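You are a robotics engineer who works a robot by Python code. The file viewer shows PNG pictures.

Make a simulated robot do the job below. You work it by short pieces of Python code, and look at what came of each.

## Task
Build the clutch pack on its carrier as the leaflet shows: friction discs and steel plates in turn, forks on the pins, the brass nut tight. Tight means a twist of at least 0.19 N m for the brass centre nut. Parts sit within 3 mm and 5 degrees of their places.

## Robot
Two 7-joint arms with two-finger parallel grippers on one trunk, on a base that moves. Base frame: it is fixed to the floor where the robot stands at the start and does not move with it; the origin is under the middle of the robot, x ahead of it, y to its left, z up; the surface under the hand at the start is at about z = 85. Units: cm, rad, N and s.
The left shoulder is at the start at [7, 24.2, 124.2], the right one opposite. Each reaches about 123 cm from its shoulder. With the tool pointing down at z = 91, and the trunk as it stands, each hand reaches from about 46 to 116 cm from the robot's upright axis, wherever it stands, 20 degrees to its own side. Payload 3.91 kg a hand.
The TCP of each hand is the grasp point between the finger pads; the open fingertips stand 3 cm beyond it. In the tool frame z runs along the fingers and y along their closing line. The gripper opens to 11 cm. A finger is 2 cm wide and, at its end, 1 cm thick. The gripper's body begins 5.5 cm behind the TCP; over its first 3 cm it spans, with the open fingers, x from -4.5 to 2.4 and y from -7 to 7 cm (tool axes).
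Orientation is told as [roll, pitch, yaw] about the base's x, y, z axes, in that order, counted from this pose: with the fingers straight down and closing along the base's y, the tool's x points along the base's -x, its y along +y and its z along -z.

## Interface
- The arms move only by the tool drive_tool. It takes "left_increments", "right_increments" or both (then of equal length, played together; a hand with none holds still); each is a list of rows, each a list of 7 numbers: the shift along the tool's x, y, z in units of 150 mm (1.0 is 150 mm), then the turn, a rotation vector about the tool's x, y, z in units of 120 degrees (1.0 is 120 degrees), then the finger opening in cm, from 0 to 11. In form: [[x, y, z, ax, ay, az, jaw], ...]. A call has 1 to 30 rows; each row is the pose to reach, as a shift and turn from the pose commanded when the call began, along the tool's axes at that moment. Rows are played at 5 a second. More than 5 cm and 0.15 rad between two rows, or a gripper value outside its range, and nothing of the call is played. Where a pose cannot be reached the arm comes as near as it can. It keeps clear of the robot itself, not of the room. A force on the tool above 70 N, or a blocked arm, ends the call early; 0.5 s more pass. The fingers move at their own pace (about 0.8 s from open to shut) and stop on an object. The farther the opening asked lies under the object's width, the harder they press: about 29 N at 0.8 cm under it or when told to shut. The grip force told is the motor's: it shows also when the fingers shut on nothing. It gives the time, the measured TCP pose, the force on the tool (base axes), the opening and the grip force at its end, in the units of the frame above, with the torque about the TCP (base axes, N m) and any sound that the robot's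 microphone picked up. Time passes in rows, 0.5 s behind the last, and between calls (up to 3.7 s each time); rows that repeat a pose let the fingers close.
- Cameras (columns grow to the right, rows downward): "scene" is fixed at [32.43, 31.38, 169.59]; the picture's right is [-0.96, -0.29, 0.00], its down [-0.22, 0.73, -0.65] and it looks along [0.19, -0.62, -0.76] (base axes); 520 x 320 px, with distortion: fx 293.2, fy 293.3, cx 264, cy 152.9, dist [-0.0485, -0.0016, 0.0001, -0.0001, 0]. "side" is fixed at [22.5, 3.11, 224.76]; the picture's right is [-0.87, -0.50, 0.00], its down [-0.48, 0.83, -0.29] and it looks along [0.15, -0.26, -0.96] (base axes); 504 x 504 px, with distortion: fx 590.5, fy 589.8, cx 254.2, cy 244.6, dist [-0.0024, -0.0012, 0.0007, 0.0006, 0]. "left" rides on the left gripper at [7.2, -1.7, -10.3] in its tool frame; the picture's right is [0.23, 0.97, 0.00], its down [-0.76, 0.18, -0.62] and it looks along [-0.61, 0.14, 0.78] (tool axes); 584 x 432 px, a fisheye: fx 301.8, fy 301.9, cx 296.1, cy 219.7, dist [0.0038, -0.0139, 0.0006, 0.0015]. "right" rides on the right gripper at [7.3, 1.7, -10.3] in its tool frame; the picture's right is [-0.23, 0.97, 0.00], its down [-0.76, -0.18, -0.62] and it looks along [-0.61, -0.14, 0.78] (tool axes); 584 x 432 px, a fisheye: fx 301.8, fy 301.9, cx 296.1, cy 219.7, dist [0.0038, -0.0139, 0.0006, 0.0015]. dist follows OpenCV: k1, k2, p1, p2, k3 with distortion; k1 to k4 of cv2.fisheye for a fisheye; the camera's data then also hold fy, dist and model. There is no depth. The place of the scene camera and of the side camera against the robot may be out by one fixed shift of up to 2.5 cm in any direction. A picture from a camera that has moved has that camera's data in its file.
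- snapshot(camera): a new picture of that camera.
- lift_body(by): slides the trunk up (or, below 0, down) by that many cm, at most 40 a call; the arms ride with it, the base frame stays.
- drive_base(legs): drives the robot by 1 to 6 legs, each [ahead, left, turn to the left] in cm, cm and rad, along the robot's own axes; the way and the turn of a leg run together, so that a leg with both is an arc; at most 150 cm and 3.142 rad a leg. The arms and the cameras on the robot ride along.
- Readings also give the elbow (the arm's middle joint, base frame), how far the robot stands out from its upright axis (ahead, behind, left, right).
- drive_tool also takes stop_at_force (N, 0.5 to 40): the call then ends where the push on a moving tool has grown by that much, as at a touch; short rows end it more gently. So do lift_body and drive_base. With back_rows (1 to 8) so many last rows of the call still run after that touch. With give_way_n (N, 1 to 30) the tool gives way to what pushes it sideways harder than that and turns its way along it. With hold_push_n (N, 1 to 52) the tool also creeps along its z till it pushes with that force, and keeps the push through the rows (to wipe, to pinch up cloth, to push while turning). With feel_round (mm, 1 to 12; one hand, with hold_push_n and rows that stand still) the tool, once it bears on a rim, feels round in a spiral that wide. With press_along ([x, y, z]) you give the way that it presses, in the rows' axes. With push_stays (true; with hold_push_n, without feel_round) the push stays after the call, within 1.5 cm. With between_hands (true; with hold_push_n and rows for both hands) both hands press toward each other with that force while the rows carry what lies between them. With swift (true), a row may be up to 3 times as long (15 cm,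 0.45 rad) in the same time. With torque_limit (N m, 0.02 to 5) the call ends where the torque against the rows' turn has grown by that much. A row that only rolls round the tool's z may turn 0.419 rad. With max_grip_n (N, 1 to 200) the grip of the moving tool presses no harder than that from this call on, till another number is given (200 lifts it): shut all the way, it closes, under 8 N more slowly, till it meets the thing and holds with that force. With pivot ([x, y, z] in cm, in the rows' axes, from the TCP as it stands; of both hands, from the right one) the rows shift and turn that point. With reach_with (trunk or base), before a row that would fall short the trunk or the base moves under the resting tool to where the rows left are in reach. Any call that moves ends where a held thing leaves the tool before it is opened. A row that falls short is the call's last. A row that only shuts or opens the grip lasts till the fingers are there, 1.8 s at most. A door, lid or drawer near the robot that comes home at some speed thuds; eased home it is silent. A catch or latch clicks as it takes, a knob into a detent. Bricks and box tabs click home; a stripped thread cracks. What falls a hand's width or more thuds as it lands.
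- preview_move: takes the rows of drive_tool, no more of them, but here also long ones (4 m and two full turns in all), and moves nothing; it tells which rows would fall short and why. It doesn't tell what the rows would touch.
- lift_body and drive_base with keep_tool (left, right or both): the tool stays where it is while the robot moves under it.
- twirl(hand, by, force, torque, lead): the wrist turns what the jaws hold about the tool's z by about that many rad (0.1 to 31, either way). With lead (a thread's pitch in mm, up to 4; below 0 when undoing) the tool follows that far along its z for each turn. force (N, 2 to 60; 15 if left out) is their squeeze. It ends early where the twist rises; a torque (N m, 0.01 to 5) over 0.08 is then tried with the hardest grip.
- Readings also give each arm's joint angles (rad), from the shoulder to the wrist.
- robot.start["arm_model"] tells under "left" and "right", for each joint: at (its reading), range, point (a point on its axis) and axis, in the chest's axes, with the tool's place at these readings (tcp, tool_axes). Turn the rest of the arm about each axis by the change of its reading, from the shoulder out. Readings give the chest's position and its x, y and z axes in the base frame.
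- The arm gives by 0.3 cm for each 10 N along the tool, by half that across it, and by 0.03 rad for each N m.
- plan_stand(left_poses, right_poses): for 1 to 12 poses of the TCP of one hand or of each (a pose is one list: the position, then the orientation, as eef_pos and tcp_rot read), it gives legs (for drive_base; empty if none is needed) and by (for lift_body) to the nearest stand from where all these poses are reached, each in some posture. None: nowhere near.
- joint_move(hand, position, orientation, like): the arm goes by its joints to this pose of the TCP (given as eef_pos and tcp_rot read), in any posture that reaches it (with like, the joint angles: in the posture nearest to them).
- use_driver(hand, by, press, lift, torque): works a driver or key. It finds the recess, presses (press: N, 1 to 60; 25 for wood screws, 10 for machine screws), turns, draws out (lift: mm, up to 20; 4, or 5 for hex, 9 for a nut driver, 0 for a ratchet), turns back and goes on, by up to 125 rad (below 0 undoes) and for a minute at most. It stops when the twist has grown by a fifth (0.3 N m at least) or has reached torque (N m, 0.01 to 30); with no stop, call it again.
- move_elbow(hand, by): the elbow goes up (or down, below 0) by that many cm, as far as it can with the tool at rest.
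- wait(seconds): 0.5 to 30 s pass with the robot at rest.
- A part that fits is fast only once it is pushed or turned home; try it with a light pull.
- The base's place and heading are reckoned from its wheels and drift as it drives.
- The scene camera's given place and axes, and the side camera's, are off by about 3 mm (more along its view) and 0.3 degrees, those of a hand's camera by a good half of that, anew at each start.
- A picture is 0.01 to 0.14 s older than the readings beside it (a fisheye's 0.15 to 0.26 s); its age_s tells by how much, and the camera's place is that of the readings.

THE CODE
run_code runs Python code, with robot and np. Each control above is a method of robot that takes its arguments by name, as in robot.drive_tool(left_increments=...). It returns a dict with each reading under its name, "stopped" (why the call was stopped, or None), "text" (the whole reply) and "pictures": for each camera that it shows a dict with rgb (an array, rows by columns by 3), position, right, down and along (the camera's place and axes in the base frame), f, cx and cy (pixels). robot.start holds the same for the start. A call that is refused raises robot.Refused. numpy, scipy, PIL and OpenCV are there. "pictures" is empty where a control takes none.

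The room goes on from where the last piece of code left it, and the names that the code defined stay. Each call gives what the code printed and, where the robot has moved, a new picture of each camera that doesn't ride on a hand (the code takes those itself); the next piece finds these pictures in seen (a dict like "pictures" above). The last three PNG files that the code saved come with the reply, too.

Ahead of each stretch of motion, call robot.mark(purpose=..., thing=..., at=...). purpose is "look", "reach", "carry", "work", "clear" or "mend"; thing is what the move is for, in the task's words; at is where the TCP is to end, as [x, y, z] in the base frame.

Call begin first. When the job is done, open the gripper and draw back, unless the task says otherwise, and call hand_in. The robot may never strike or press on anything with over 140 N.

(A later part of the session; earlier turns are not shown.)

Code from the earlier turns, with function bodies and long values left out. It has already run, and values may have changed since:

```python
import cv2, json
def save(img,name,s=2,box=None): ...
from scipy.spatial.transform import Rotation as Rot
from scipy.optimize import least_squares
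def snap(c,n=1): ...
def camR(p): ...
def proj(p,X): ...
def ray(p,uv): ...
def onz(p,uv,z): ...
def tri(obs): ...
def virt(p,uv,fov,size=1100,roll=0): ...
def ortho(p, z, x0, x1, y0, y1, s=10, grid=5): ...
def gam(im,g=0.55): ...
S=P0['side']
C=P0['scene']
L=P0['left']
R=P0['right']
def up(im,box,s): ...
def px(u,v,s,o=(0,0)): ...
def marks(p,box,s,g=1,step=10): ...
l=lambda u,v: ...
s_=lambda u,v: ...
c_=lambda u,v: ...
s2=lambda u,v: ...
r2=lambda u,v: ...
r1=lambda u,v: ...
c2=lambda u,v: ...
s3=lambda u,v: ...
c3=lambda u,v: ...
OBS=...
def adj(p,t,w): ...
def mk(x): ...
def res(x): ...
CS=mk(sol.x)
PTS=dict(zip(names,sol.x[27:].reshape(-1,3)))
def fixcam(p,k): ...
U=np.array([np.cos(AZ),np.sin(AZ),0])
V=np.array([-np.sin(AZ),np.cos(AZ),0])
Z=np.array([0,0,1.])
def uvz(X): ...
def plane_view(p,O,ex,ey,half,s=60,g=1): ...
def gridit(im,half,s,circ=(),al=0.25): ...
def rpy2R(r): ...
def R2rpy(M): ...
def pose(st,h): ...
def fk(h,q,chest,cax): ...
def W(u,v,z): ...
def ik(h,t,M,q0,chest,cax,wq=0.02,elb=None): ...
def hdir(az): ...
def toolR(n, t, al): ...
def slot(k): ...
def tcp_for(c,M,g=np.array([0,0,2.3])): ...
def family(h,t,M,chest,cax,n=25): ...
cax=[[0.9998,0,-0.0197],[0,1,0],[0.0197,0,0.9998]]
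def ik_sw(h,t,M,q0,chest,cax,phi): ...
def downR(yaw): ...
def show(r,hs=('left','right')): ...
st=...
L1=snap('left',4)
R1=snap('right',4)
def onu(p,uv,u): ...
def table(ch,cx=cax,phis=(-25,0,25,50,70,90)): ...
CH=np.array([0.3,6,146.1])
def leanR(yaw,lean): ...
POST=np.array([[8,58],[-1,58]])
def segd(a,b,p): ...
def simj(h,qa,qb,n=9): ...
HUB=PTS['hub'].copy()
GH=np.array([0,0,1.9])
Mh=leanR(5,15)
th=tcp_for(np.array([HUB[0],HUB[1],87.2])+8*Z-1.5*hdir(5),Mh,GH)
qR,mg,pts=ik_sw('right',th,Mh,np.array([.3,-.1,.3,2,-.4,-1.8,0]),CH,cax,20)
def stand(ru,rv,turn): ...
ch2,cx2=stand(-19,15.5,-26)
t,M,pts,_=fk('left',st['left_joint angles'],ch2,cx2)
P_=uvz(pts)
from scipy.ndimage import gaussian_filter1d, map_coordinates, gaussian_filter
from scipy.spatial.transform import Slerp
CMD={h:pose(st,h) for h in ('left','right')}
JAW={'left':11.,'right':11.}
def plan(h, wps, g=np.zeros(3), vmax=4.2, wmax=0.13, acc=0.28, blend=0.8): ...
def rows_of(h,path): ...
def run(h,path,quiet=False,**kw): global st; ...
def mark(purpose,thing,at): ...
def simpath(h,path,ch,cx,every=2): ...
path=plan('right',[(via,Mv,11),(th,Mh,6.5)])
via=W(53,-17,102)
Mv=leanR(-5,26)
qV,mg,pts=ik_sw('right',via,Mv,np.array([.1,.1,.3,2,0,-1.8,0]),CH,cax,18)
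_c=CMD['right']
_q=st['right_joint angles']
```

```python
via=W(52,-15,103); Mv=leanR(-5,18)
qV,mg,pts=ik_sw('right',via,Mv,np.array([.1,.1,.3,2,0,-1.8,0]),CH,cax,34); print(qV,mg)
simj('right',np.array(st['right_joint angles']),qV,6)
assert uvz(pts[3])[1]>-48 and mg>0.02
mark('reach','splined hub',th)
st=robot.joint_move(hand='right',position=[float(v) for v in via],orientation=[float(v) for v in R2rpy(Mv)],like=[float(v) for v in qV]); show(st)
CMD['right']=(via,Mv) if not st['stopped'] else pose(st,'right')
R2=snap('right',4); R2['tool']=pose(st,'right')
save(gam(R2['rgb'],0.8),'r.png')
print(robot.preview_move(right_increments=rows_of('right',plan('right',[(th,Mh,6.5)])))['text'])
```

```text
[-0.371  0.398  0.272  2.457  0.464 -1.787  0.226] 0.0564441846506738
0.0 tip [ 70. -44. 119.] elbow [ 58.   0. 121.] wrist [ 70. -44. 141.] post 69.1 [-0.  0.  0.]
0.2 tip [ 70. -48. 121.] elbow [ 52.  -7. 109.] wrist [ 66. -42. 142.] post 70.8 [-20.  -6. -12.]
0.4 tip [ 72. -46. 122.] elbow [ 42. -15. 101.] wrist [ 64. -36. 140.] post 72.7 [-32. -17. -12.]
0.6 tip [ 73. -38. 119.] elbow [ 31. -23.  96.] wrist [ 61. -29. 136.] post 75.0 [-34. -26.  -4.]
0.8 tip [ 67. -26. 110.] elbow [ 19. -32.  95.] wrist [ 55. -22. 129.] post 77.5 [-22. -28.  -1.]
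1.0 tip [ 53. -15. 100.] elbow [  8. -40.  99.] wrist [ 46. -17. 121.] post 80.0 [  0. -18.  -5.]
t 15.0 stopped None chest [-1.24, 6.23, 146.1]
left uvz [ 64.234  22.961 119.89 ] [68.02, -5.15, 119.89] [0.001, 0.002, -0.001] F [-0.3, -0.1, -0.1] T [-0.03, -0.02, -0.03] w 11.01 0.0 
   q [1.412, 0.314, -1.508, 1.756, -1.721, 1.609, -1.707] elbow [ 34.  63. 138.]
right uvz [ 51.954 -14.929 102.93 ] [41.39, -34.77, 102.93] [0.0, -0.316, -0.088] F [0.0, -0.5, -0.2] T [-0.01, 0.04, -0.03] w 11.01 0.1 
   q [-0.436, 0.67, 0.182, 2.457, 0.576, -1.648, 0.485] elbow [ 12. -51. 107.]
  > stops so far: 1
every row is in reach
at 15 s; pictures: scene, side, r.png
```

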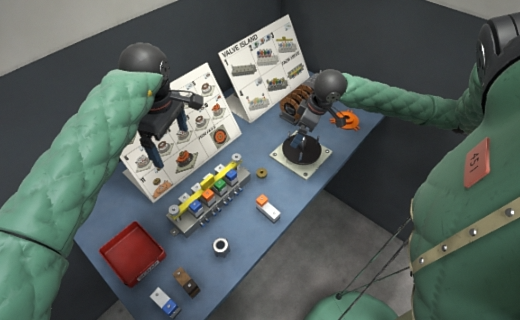

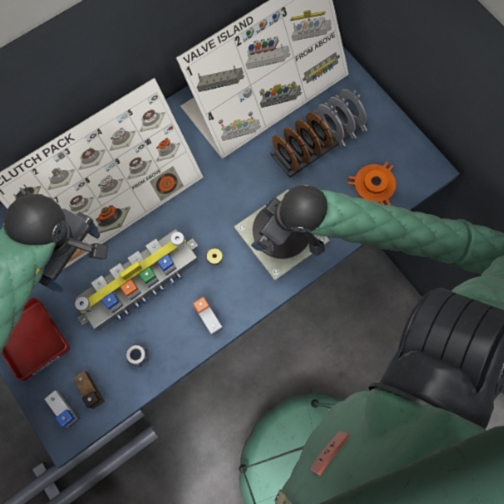

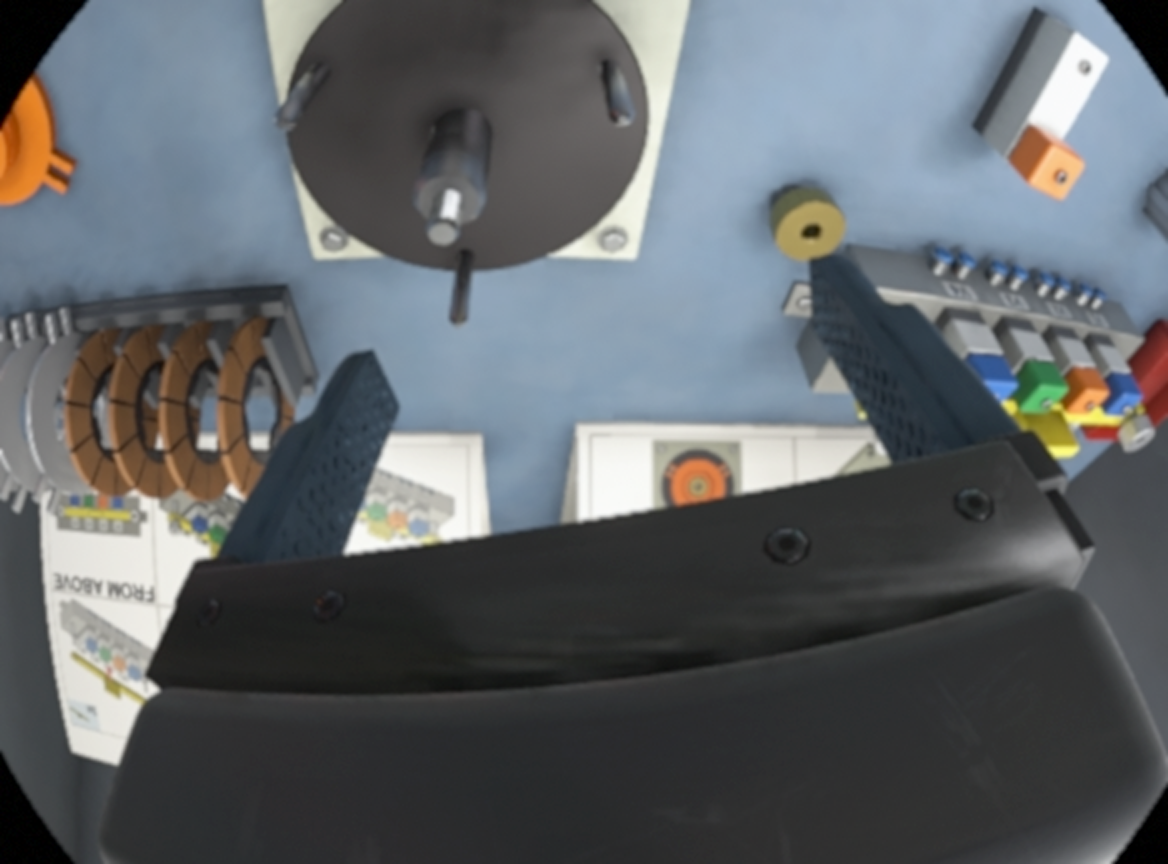

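```python
S2raw=snap('side',8);C2raw=snap('scene',8)
S2=fixcam(S2raw,'S');C2=fixcam(C2raw,'C')
def hs(h='right',n=4):
    p=snap(h,n); p['tool']=pose(st,h); p['cmd']=CMD[h]; p['w']=st[h+'_width']; return p
mark('reach','splined hub',th)
run('right',plan('right',[(th,Mh,6.5)]))
R3=hs(); L3=hs('left')
save(gam(R3['rgb'],0.8),'r.png')
save(marks(R2,(125,0,355,175),6,0.6),'a.png',1)
for p in (R2,R3):
    t,M=p['tool']; print(M.T@(p['position']-t),camR(p)@M)
```

```text
t 18.9 stopped None chest [-1.02, 6.55, 146.09]
right uvz [47.278 25.001 96.97 ] [53.36, 3.61, 96.97] [0.001, -0.259, 0.083] F [-0.2, -0.5, 0.0] T [0.01, 0.01, 0.0] w 6.56 0.2 
   q [0.138, 0.232, -0.639, 2.145, 0.129, -1.887, 0.628] elbow [ 25. -20.  94.]
  > right joints allow a turn about the tool's z of: [1.222, -5.061]
  > stops so far: 1
   rows 14 err [-0.035  0.111 -0.065] [ 0.001  0.003 -0.004]
[  7.215   1.628 -10.439] [[-0.227  0.974  0.   ]
 [-0.762 -0.178 -0.622]
 [-0.606 -0.141  0.783]]
[  7.342   1.366 -10.479] [[-0.225  0.974  0.002]
 [-0.761 -0.175 -0.624]
 [-0.608 -0.142  0.781]]
at 19 s; pictures: scene, side, r.png, a.png
```

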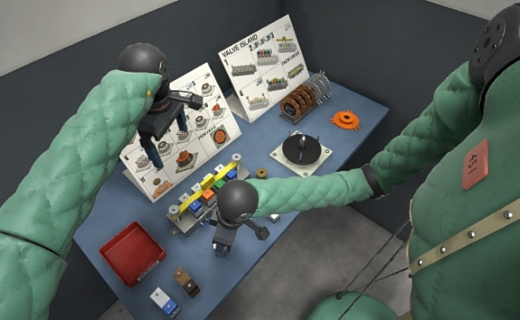

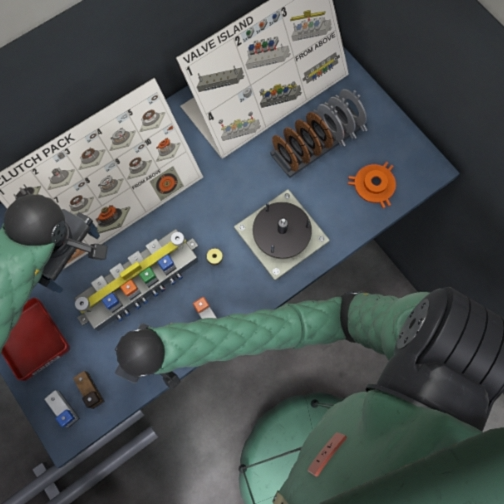

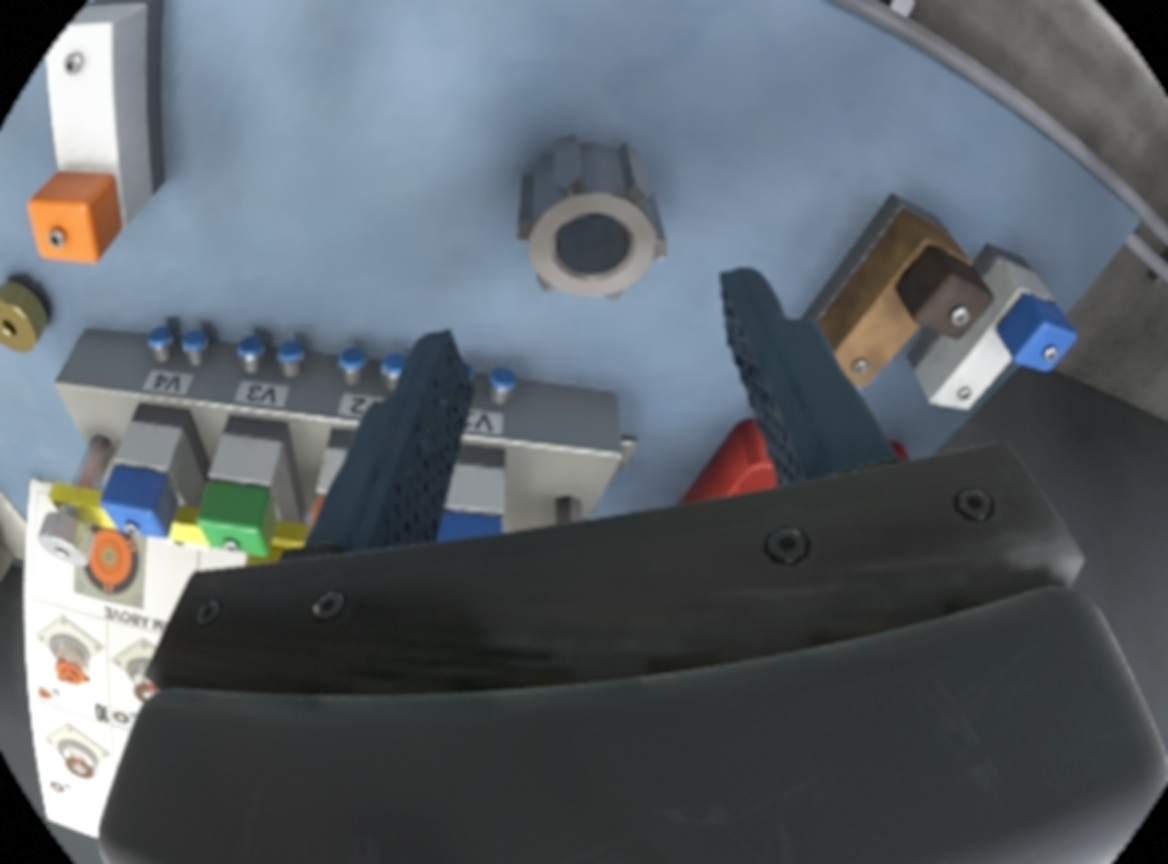

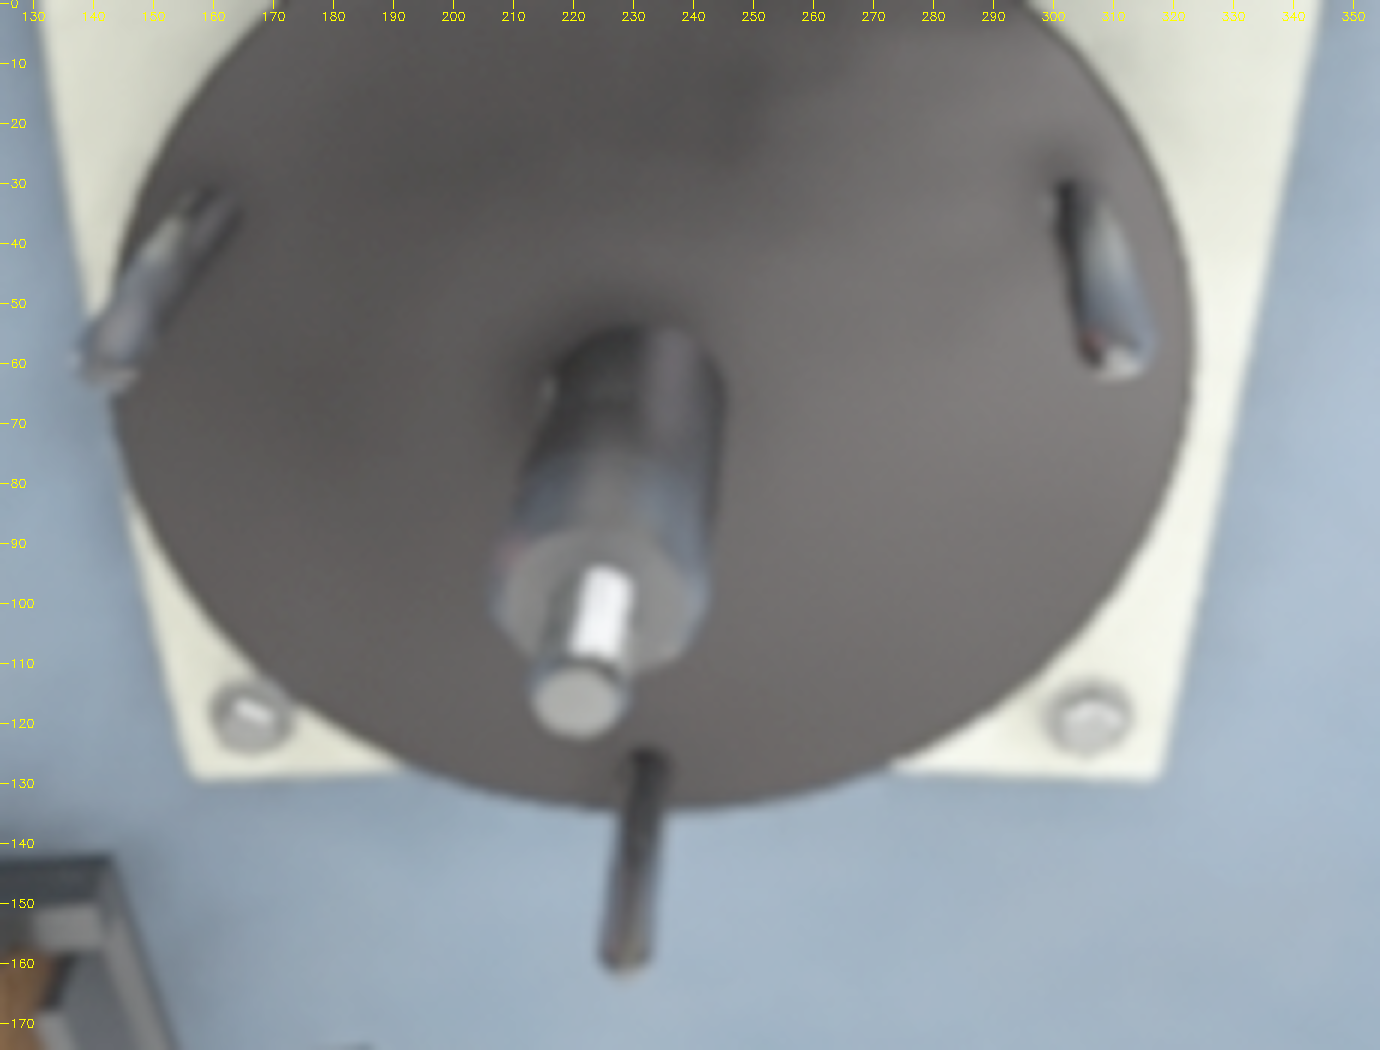

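```python
S3raw=snap('side',8);C3raw=snap('scene',8)
a=np.hstack([marks(R2,(160,165,210,235),7,0.5),marks(R1,(395,120,445,190),7,0.5),marks(R3,(195,158,245,228),7,0.5),marks(R3,(350,125,400,195),7,0.5)])
b=np.hstack([marks(R3,(245,55,345,155),7,0.7),marks(R3,(0,20,100,120),7,1)])
save(np.vstack([a,b]),'a.png',1)
save(np.hstack([marks(S3raw,(200,180,340,290),6,0.6),marks(C3raw,(250,100,340,210),6,0.6)]),'b.png',1)
save(np.hstack([marks(R3,(0,100,140,290),5,1),marks(R3,(410,90,550,280),5,1)]),'c.png',1)
```

```text
at 19 s; pictures: a.png, b.png, c.png
```

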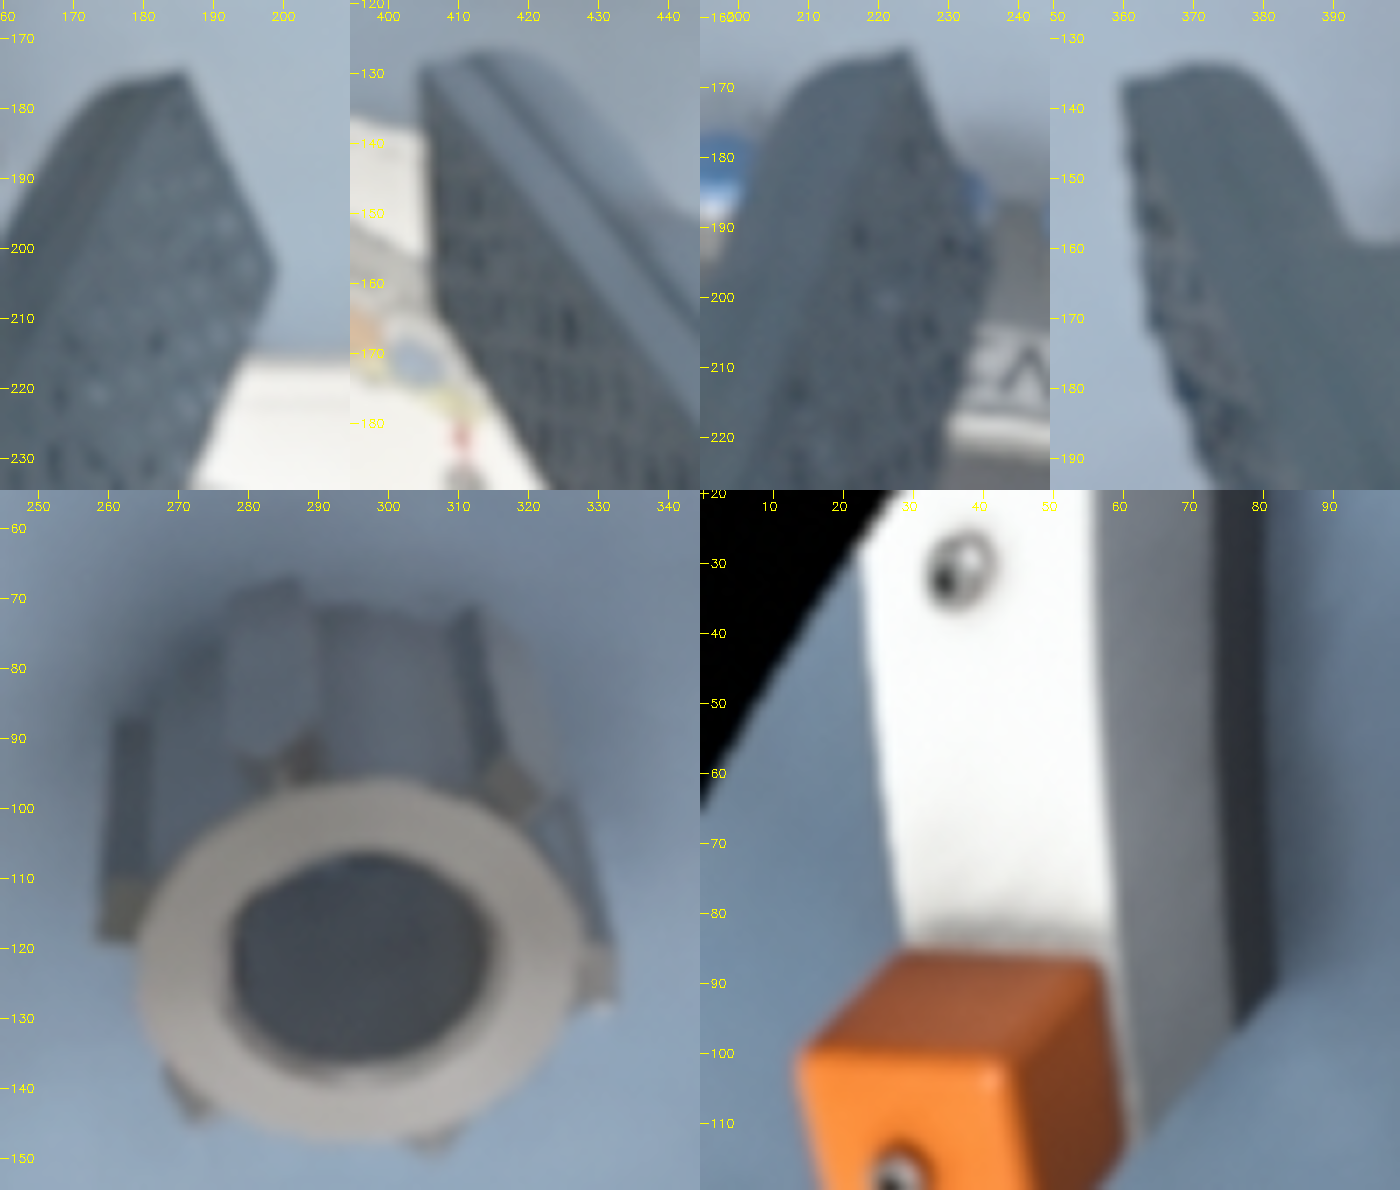

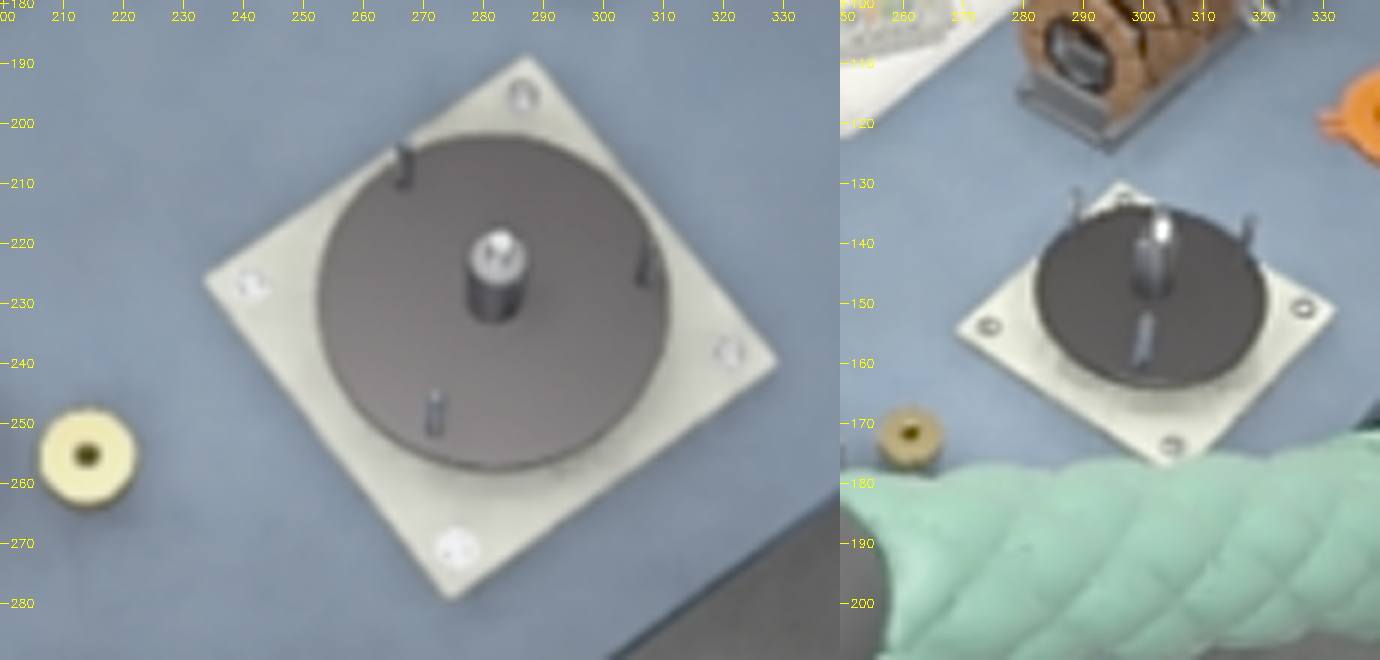

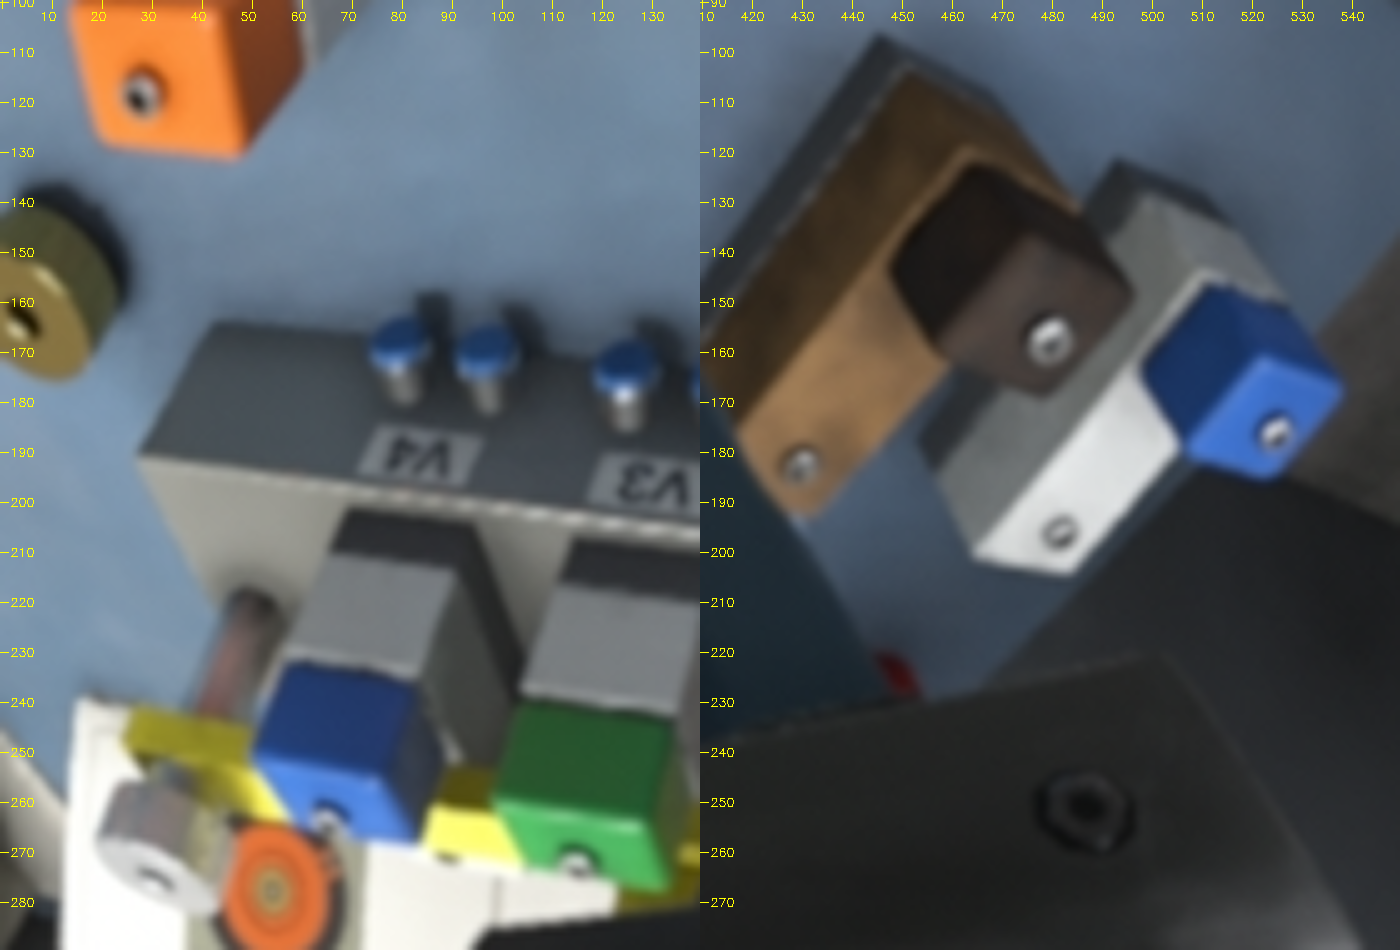

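```python
def orth(M):
    u,_,vt=np.linalg.svd(M); return u@vt
HE0={'left':(np.array([7.25,-1.7,-10.35]),orth(np.array([[0.2265,0.974,0],[-0.7618,0.177,-0.623],[-0.607,0.141,0.782]]))),
     'right':(np.array([7.25,1.68,-10.35]),orth(np.array([[-0.2262,0.974,0],[-0.7616,-0.177,-0.6232],[-0.607,-0.141,0.782]])))}
def handcam(p,tool,he):
    t,M=tool; q=dict(p); q['position']=t+M@he[0]; A=he[1]@M.T
    q['right'],q['down'],q['along']=A; q['tool']=tool; return q
def best_tool(p,h):
    t,M=p['tool']; M2=orth(camR(p).T@HE0[h][1]); Mm=orth(M+M2)
    return (t+p['position']-Mm@HE0[h][0])/2,Mm
L['tool']=pose(robot.start,'left');R['tool']=pose(robot.start,'right')
L1['tool']=(np.array([68.05,-5.14,119.88]),rpy2R([0.001,0.002,-0.001]));R1['tool']=(np.array([46.74,-68.27,121.82]),rpy2R([0.001,0.003,0]))
VIEWS={'L':(L,'left',0),'R':(R,'right',0),'L1':(L1,'left',1),'R1':(R1,'right',1),'R2':(R2,'right',1),'R3':(R3,'right',1)}
def add(n,*o): OBS.setdefault(n,[]); OBS[n]=[x for x in OBS[n] if x[0] not in [k[0] for k in o]]+list(o)
sb=lambda u,v:('S',px(u,v,6,(200,180))); cb=lambda u,v:('C',px(u-840,v,6,(250,100))); ra=lambda u,v:('R2',px(u,v,6,(125,0)))
f2=lambda k,u,v:(k,px(u,v,2))
r3a=lambda u,v:('R3',px(u,v,5,(0,100))); r3b=lambda u,v:('R3',px(u-700,v,5,(410,90)))
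add('bolt',sb(523,96),cb(1125,200),ra(252,724),f2('R1',849,66))
add('corner',sb(528,52),cb(1121,177),ra(192,781),f2('R1',826,77))
add('bolt2',sb(253,286),cb(989,326),ra(1089,724),f2('R1',988,128))
add('corner2',sb(201,278),cb(952,329),ra(1162,780),f2('R1',994,149))
add('bolt3',sb(731,352),cb(1304,308)); add('corner3',sb(780,363),cb(1339,309)); add('bolt4',sb(457,548),cb(1173,445))
add('stud',sb(501,242),ra(578,702),f2('R1',1014,30))
add('brass',sb(87,455),cb(911,433),f2('R2',811,231),f2('R1',1073,152),r3a(22,323))
add('o',r3a(138,98),f2('R2',1063,177)); add('b1',r3b(802,468),f2('L1',871,157)); add('b2',r3b(1051,345),f2('L1',933,117))
add('g1',r3b(1061,534),f2('L1',925,219)); add('g2',r3b(1279,436),f2('L1',982,181))
add('mc',f2('R3',624,456),f2('L1',718,157)); add('mc2',s_(1002,254),c_(774,233),r3a(136,453))
add('v1',f2('L1',629,128));add('v2',f2('L1',559,78));add('v3',f2('L1',487,32),r3a(575,870));add('nutA',f2('L1',672,218))
add('lc',f2('L1',563,312)); add('lc2',s3(1220,643),f2('L1',154,67),f2('L',219,39),f2('R2',577,423),f2('R1',916,294),r3a(78,696))
add('vl',f2('R1',361,202)); OBS['vl']=[o for o in OBS['vl'] if o[0]!='S']
add('hub',('R3',px(361,962-490,7,(245,55))))
FING=[(11,-1,1,px(188,67,7,(160,165))),(11,-1,-1,px(280,270,7,(160,165))),(11,1,1,px(67,63,7,(395,120))),(11,1,-1,px(86,312,7,(395,120))),
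      (6.53,-1,1,px(211,45,7,(195,158))),(6.53,-1,-1,px(297,262,7,(195,158))),(6.53,1,1,px(68,77,7,(350,125))),(6.53,1,-1,px(96,322,7,(350,125)))]
def bundle(cur,verbose=True):
    global HE,FIX,PTS,CS,FG,EPO
    names=list(OBS); vk=list(VIEWS); BT={k:best_tool(VIEWS[k][0],VIEWS[k][1]) for k in vk}; ne=cur
    n0=3+12+12+3+3*ne; n1=n0+6*len(vk)
    def unpack(x):
        cs={'S':adj(S,x[:3]+x[3:6],x[6:9]),'C':adj(C,x[:3]+x[9:12],x[12:15])}
        he={h:(HE0[h][0]+x[15+6*i:18+6*i],HE0[h][1]@Rot.from_rotvec(x[18+6*i:21+6*i]).as_matrix().T) for i,h in enumerate(('left','right'))}
        for i,k in enumerate(vk):
            p,h,e=VIEWS[k]; t,M=BT[k]; d=x[n0+6*i:n0+6*i+6]; t=t+d[:3]; M=Rot.from_rotvec(d[3:]).as_matrix()@M
            for j in range(e,ne):
                o=x[30+3*j:33+3*j]; Rz=Rot.from_rotvec([0,0,o[2]]).as_matrix(); t=Rz@t+[o[0],o[1],0]; M=Rz@M
            cs[k]=handcam(p,(t,M),he[h])
        for j in range(ne):
            o=x[30+3*j:33+3*j]; Rz=Rot.from_rotvec([0,0,o[2]]).as_matrix()
            for k in 'SC': cs[k]=adj(cs[k],Rz@cs[k]['position']+[o[0],o[1],0]-cs[k]['position'],[0,0,o[2]])
        return cs,he
    pri=np.array([1.5]*3+([.25]*3+[.004]*3)*2+([.15]*3+[.0025]*3)*2+[.04,.1,.05]+[.4,.4,.01]*ne+([.07]*3+[.001]*3)*len(vk))
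    byv={}
    for i,n in enumerate(names):
        for k,uv in OBS[n]: byv.setdefault(k,([],[])); byv[k][0].append(i); byv[k][1].append(uv)
    def fres(x,he):
        c=handcam(R,(np.zeros(3),np.eye(3)),he['right'])
        return proj(c,np.array([[sx*(1+x[27]),sy*(w/2+x[28]),3+x[29]] for w,sy,sx,uv in FING]))-np.array([f[3] for f in FING])
    def res(x):
        cs,he=unpack(x); X=x[n1:].reshape(-1,3); r=[x[:n1]/pri,fres(x,he).ravel()/0.5]
        for k,(ii,uv) in byv.items(): r.append((proj(cs[k],X[ii])-np.array(uv)).ravel()/(0.25 if k in 'SC' else 0.45))
        return np.concatenate(r)
    x=np.zeros(n1); x[:3]=[1.1,.9,-.5]; cs,_=unpack(x)
    x=np.concatenate([x]+[tri([(cs[k],uv) for k,uv in OBS[n]])[0] for n in names])
    s=least_squares(res,x,loss='soft_l1',f_scale=2,x_scale='jac'); x=s.x; CS,HE=unpack(x); PTS=dict(zip(names,x[n1:].reshape(-1,3))); FG=x[27:30]; EPO=x[30:n0].reshape(-1,3)
    sd=np.sqrt(np.diag(np.linalg.inv(s.jac.T@s.jac)))
    print('cost',s.cost,'he',x[15:27].reshape(2,6),'sd',sd[21:27],'fing',FG,'epochs',EPO,'\nviews',x[n0:n1].reshape(-1,6),'\nfres',fres(x,HE).round(1).tolist())
    if verbose:
        for n in names: print(n,uvz(PTS[n]).round(2),[(k,float(np.linalg.norm(proj(CS[k],PTS[n])-uv).round(1))) for k,uv in OBS[n]])
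bundle(1)
```

```text
cost 46.58772196571865 he [[ 0.083 -0.004 -0.015 -0.001  0.    -0.001]
 [-0.332  0.012  0.182  0.001  0.    -0.   ]] sd [0.051 0.028 0.089 0.001 0.002 0.001] fing [-0.028  0.096 -0.016] epochs [[-0.065  0.218  0.   ]] 
views [[-0.026  0.005  0.008 -0.     0.     0.   ]
 [ 0.021  0.     0.014  0.     0.    -0.001]
 [ 0.008 -0.005 -0.004  0.     0.    -0.   ]
 [-0.002  0.029 -0.003  0.     0.     0.   ]
 [-0.    -0.089  0.002 -0.    -0.    -0.   ]
 [-0.004  0.048 -0.015  0.     0.     0.   ]] 
fres [[-0.4, -0.1], [0.6, 0.2], [-0.0, -0.0], [-1.0, -0.8], [-0.1, 0.1], [0.2, 0.3], [0.0, 0.2], [0.6, 0.0]]
hub [48.98 25.95 88.58] [('L', 1.0), ('S', 0.2), ('C', 0.2), ('R3', 0.3)]
nutA [64.02 28.88 95.42] [('L', 0.2), ('S', 0.2), ('C', 0.1), ('L1', 0.1)]
nutB [64.14  3.31 95.51] [('S', 0.0), ('C', 0.0)]
v1 [61.35 23.57 94.69] [('L', 0.2), ('S', 0.0), ('C', 0.1), ('L1', 0.1)]
v2 [61.37 18.59 94.76] [('L', 0.0), ('S', 0.2), ('C', 0.1), ('L1', 0.1)]
v3 [61.37 13.61 94.85] [('L', 0.1), ('S', 0.2), ('C', 0.1), ('L1', 0.6), ('R3', 0.3)]
w1 [66.69 23.59 92.53] [('L', 0.2), ('S', 0.2), ('C', 0.2)]
w2 [66.75 18.59 92.49] [('L', 0.1), ('S', 0.1), ('C', 0.2)]
w4 [66.79  8.62 92.56] [('L', 0.3), ('S', 0.2), ('C', 0.1)]
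b1 [51.69 38.88 88.59] [('L', 0.2), ('S', 0.2), ('C', 0.1), ('R3', 0.2), ('L1', 0.2)]
b2 [46.32 39.12 90.84] [('L', 0.4), ('S', 0.0), ('C', 0.2), ('R3', 0.2), ('L1', 0.2)]
g1 [51.65 46.13 88.5 ] [('L', 0.0), ('S', 0.1), ('C', 0.1), ('R3', 0.1), ('L1', 0.5)]
g2 [46.28 45.76 90.82] [('L', 0.4), ('S', 0.1), ('C', 0.1), ('R3', 0.1), ('L1', 0.2)]
mc [59.54 30.45 88.91] [('L', 0.7), ('S', 0.4), ('C', 0.2), ('R3', 0.7), ('L1', 0.6)]
o [49.37  7.53 90.86] [('S', 0.2), ('C', 0.2), ('R3', 0.1), ('R2', 0.4)]
brass [57.99 -2.1  87.13] [('S', 0.0), ('C', 0.1), ('R2', 0.4), ('R1', 0.4), ('R3', 0.6)]
lc [77.34 29.99 85.32] [('L', 0.3), ('S', 0.1), ('C', 0.0), ('L1', 0.6)]
lt [ 92.47 -12.14 111.34] [('S', 0.2), ('C', 0.3)]
p7A [ 69.06 -52.38  97.92] [('R', 0.1), ('S', 0.1), ('C', 0.1)]
p6A [ 69.05 -48.81  97.77] [('R', 0.1), ('S', 0.1)]
p6B [ 67.55 -48.81  97.84] [('R', 0.0), ('S', 0.0)]
p5A [ 69.05 -45.27  97.89] [('R', 0.0), ('S', 0.0)]
p5B [ 67.52 -45.28  97.89] [('R', 0.1), ('S', 0.2)]
bolt [ 60.28 -25.84  86.44] [('R', 0.3), ('S', 0.1), ('C', 0.1), ('R2', 0.5), ('R1', 0.2)]
corner [ 61.77 -27.3   86.18] [('R', 0.1), ('S', 0.1), ('C', 0.5), ('R2', 0.4), ('R1', 0.3)]
vl [ 79.13 -60.94  85.06] [('R', 0.3), ('R1', 0.6)]
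bolt2 [ 60.19 -11.86  86.39] [('S', 0.4), ('C', 0.3), ('R2', 0.8), ('R1', 0.2)]
corner2 [ 61.72 -10.34  86.05] [('S', 0.2), ('C', 0.3), ('R2', 0.3), ('R1', 0.4)]
bolt3 [ 46.37 -26.01  86.03] [('S', 0.1), ('C', 0.1)]
corner3 [ 44.76 -27.34  86.06] [('S', 0.1), ('C', 0.2)]
bolt4 [ 46.3  -11.98  86.15] [('S', 0.1), ('C', 0.1)]
stud [ 53.29 -18.86  95.57] [('S', 0.2), ('R2', 0.2), ('R1', 0.2)]
mc2 [59.7   1.68 88.76] [('S', 0.1), ('C', 0.0), ('R3', 0.1)]
lc2 [ 77.2  -11.98  85.44] [('S', 0.3), ('L1', 0.5), ('L', 0.3), ('R2', 0.2), ('R1', 0.6), ('R3', 0.6)]
at 19 s; pictures: none, as the robot has not moved
```

```python
def cal(p,h='right'): return handcam(p,best_tool(p,h),HE[h])
def circ(c,r,ang,ex=U,ey=V):
    a=np.radians(np.asarray(ang,float)); return np.asarray(c)+r*(np.cos(a)[...,None]*ex+np.sin(a)[...,None]*ey)
def edges(p,X,T,rad=3,sig=0.6,minc=3):
    # X points, T tangents; returns edge pixel, normal, strength
    uv=proj(p,X); d=proj(p,X+0.01*T)-uv; d/=np.linalg.norm(d,axis=1,keepdims=True); n=np.stack([d[:,1],-d[:,0]],1)
    im=gaussian_filter(255*(p['rgb']/255.)**0.6,(sig,sig,0)); s=np.arange(-rad-.5,rad+.51,0.1)
    Q=uv[:,None]+s[None,:,None]*n[:,None]
    pr=np.stack([map_coordinates(im[...,c],[Q[...,1],Q[...,0]],order=3,mode='nearest') for c in range(3)],-1)
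    g=np.linalg.norm(pr[:,10:]-pr[:,:-10],axis=-1); ss=s[5:-5]; k=np.argmax(g*np.exp(-0.5*(ss/(rad*1.2))**2),1)
    gm=g[np.arange(len(k)),k]
    ok=(k>0)&(k<len(ss)-1)&(gm>minc)&(uv[:,0]>2)&(uv[:,1]>2)&(uv[:,0]<p['rgb'].shape[1]-3)&(uv[:,1]<p['rgb'].shape[0]-3)
    return uv+ss[k][:,None]*n,n,ok
def fit(model,x0,pri,rads=(4,2.5,1.5),minc=3):
    # model(x) -> list of (cam, points along a curve)
    x0=np.array(x0,float); x=x0.copy(); pri=np.array(pri,float)
    for rad in rads:
        E=[edges(p,X,np.gradient(X,axis=0)/np.linalg.norm(np.gradient(X,axis=0),axis=1,keepdims=True),rad,minc=minc) for p,X in model(x)]
        def f(x): return np.concatenate([(((proj(p,X)-e)*n).sum(1))[ok]/0.3 for (p,X),(e,n,ok) in zip(model(x),E)])
        def f2(x):
            r=f(x); return np.concatenate([np.sign(r)*np.sqrt(np.log1p(r*r)),(x-x0)/pri])
        s=least_squares(f2,x,x_scale=pri); x=s.x
    r=f(x)*0.3; sd=np.sqrt(np.diag(np.linalg.inv(s.jac.T@s.jac)))
    print('fit',x,'sd',sd,'n',len(r),'med px',np.median(np.abs(r)).round(2))
    return x
def overlay(p,curves,box,s,g=0.6,col=(0,255,0)):
    im=up(gam(p['rgb'],g),box,s)
    for X in curves:
        for q in (proj(p,np.atleast_2d(X))-box[:2]+.5)*s-.5:
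            if np.all(np.abs(q)<1e4): cv2.circle(im,(int(round(q[0])),int(round(q[1]))),1,col,-1)
    return im
Sv=dict(CS['S'],rgb=S3raw['rgb']);Cv=dict(CS['C'],rgb=C3raw['rgb']);R2c=CS['R2'];R3c=cal(R3);R1c=CS['R1']
def m(x):
    c=W(*x[:3]); return [(R2c,circ(c,x[3],np.arange(-120,85,3))),(R1c,circ(c,x[3],np.arange(20,100,5))),(Sv,circ(c,x[3],np.arange(-130,50,6))),(Cv,circ(c,x[3],np.arange(-150,30,6)))]
xf=fit(m,[53.27,-18.85,88.3,7],[.1,.1,.5,.3]); CAR=W(53.27,-18.85,xf[2])
def m2(x):
    c=W(*x[:3]); return [(R3c,circ(c,x[3],np.arange(0,360,4)))]
xh=fit(m2,[48.98,25.95,88.58,2.1],[.2,.2,.02,.2])
cur=[m(xf)[0][1],circ(CAR,1.2,np.arange(90,270,10)),circ(CAR+5*Z,1.2,np.arange(0,360,10)),circ(CAR+7.2*Z,.5,np.arange(0,360,20))]
for a in (0,120,240): cur+=[circ(circ(CAR,6.1,a)+z*Z,.35,np.arange(0,360,30)) for z in (0,4)]
save(overlay(R2c,cur,(125,0,355,175),6),'a.png',1)
HUB=W(*xh[:3])
save(np.hstack([gridit(plane_view(R3c,HUB-dz*Z,-V,U,3,80,0.6),3,80,(1.25,2.1,2.5)) for dz in (0,0.6,3.6)]),'b.png',1)
```

```text
fit [ 53.278 -18.897  88.854   7.14 ] sd [0.014 0.006 0.027 0.011] n 144 med px 0.08
fit [49.112 25.917 88.581  2.083] sd [0.014 0.006 0.02  0.004] n 90 med px 0.11
at 19 s; pictures: a.png, b.png
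```

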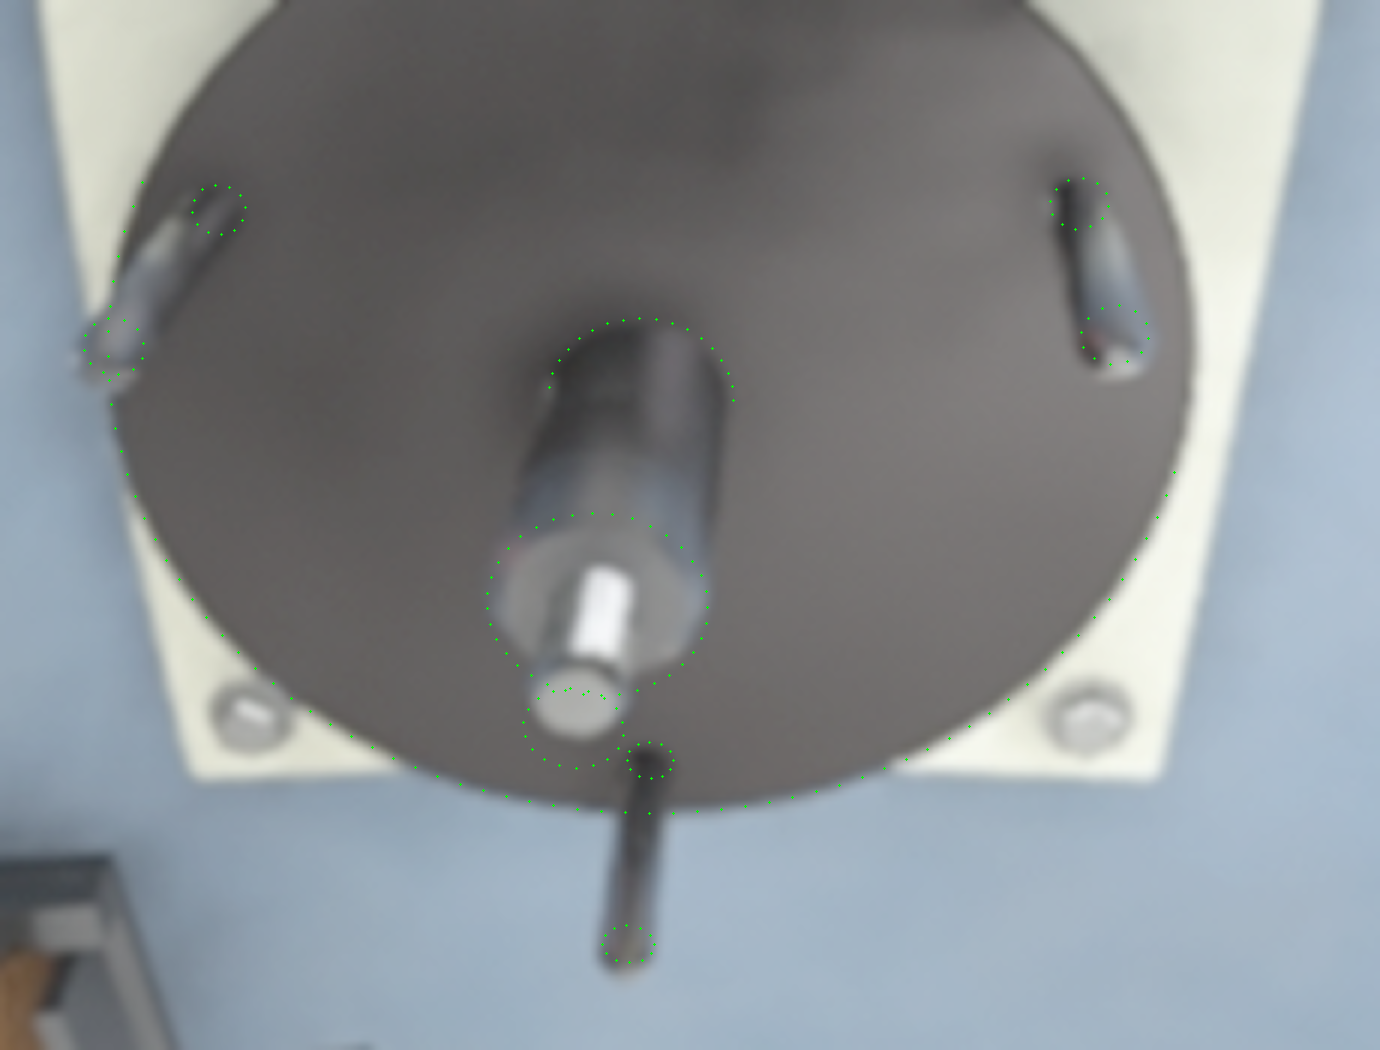

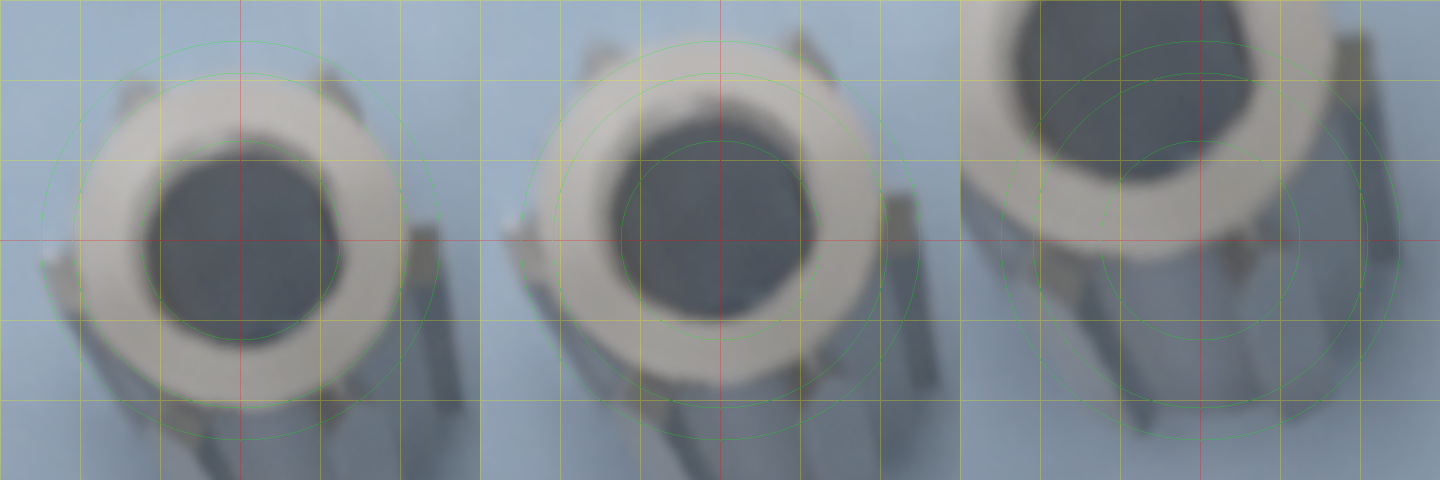

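```python
def hold(path,n,jaw): return path+[(path[-1][0],path[-1][1],jaw)]*n
def cont(h,path,wps,g=np.zeros(3),**kw):
    c,j=CMD[h],JAW[h]; CMD[h]=(path[-1][0],path[-1][1]); JAW[h]=path[-1][2]
    p2=plan(h,wps,g,**kw); CMD[h],JAW[h]=c,j
    return path+p2
Mh=leanR(-18.7,15); gp=W(49.05,25.9,87.3)
path=plan('right',[(gp+2.5*Z,Mh,6.5),(gp,Mh,6.5,0.6)],GH)
path=hold(path,1,6.5); path=hold(path,1,3.8)
mark('reach','splined hub',tcp_for(gp,Mh,GH))
run('right',path)
R4=hs(); R4c=cal(R4)
save(gam(R4['rgb'],0.8),'r.png')
def m2(x): return [(R4c,circ(W(*x[:3]),2.083,np.r_[-60:60:4])),(R4c,circ(W(*x[:3]),2.083,np.r_[125:245:4]))]
xh=fit(m2,[49.05,25.93,88.58],[.2,.2,.2],(6,3,1.5))
save(gridit(plane_view(R4c,W(*xh),-V,U,3.5,100,0.6),3.5,100,(1.25,2.083,2.5)),'b.png',1)
```

```text
t 21.2 stopped None chest [-1.09, 6.69, 146.07]
right uvz [48.483 25.811 89.09 ] [54.79, 3.86, 89.09] [0.003, -0.261, -0.323] F [0.3, 1.1, 0.3] T [-0.05, 0.03, -0.04] w 4.97 28.6 
   q [0.059, 0.136, -0.592, 1.988, -0.066, -1.796, 0.906] elbow [ 19. -16.  93.]
  > left_mean force: [0.37, -0.2, 0.02]
  > right_mean force: [0.06, 0.47, -0.07]
  > right joints allow a turn about the tool's z of: [0.873, -5.411]
  > stops so far: 1
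   rows 10 err [-0.088 -0.008 -0.045] [ 0.003 -0.     0.004]
fit [49.104 25.866 88.608] sd [0.014 0.005 0.012] n 56 med px 0.1
at 21 s; pictures: scene, side, r.png, b.png
```

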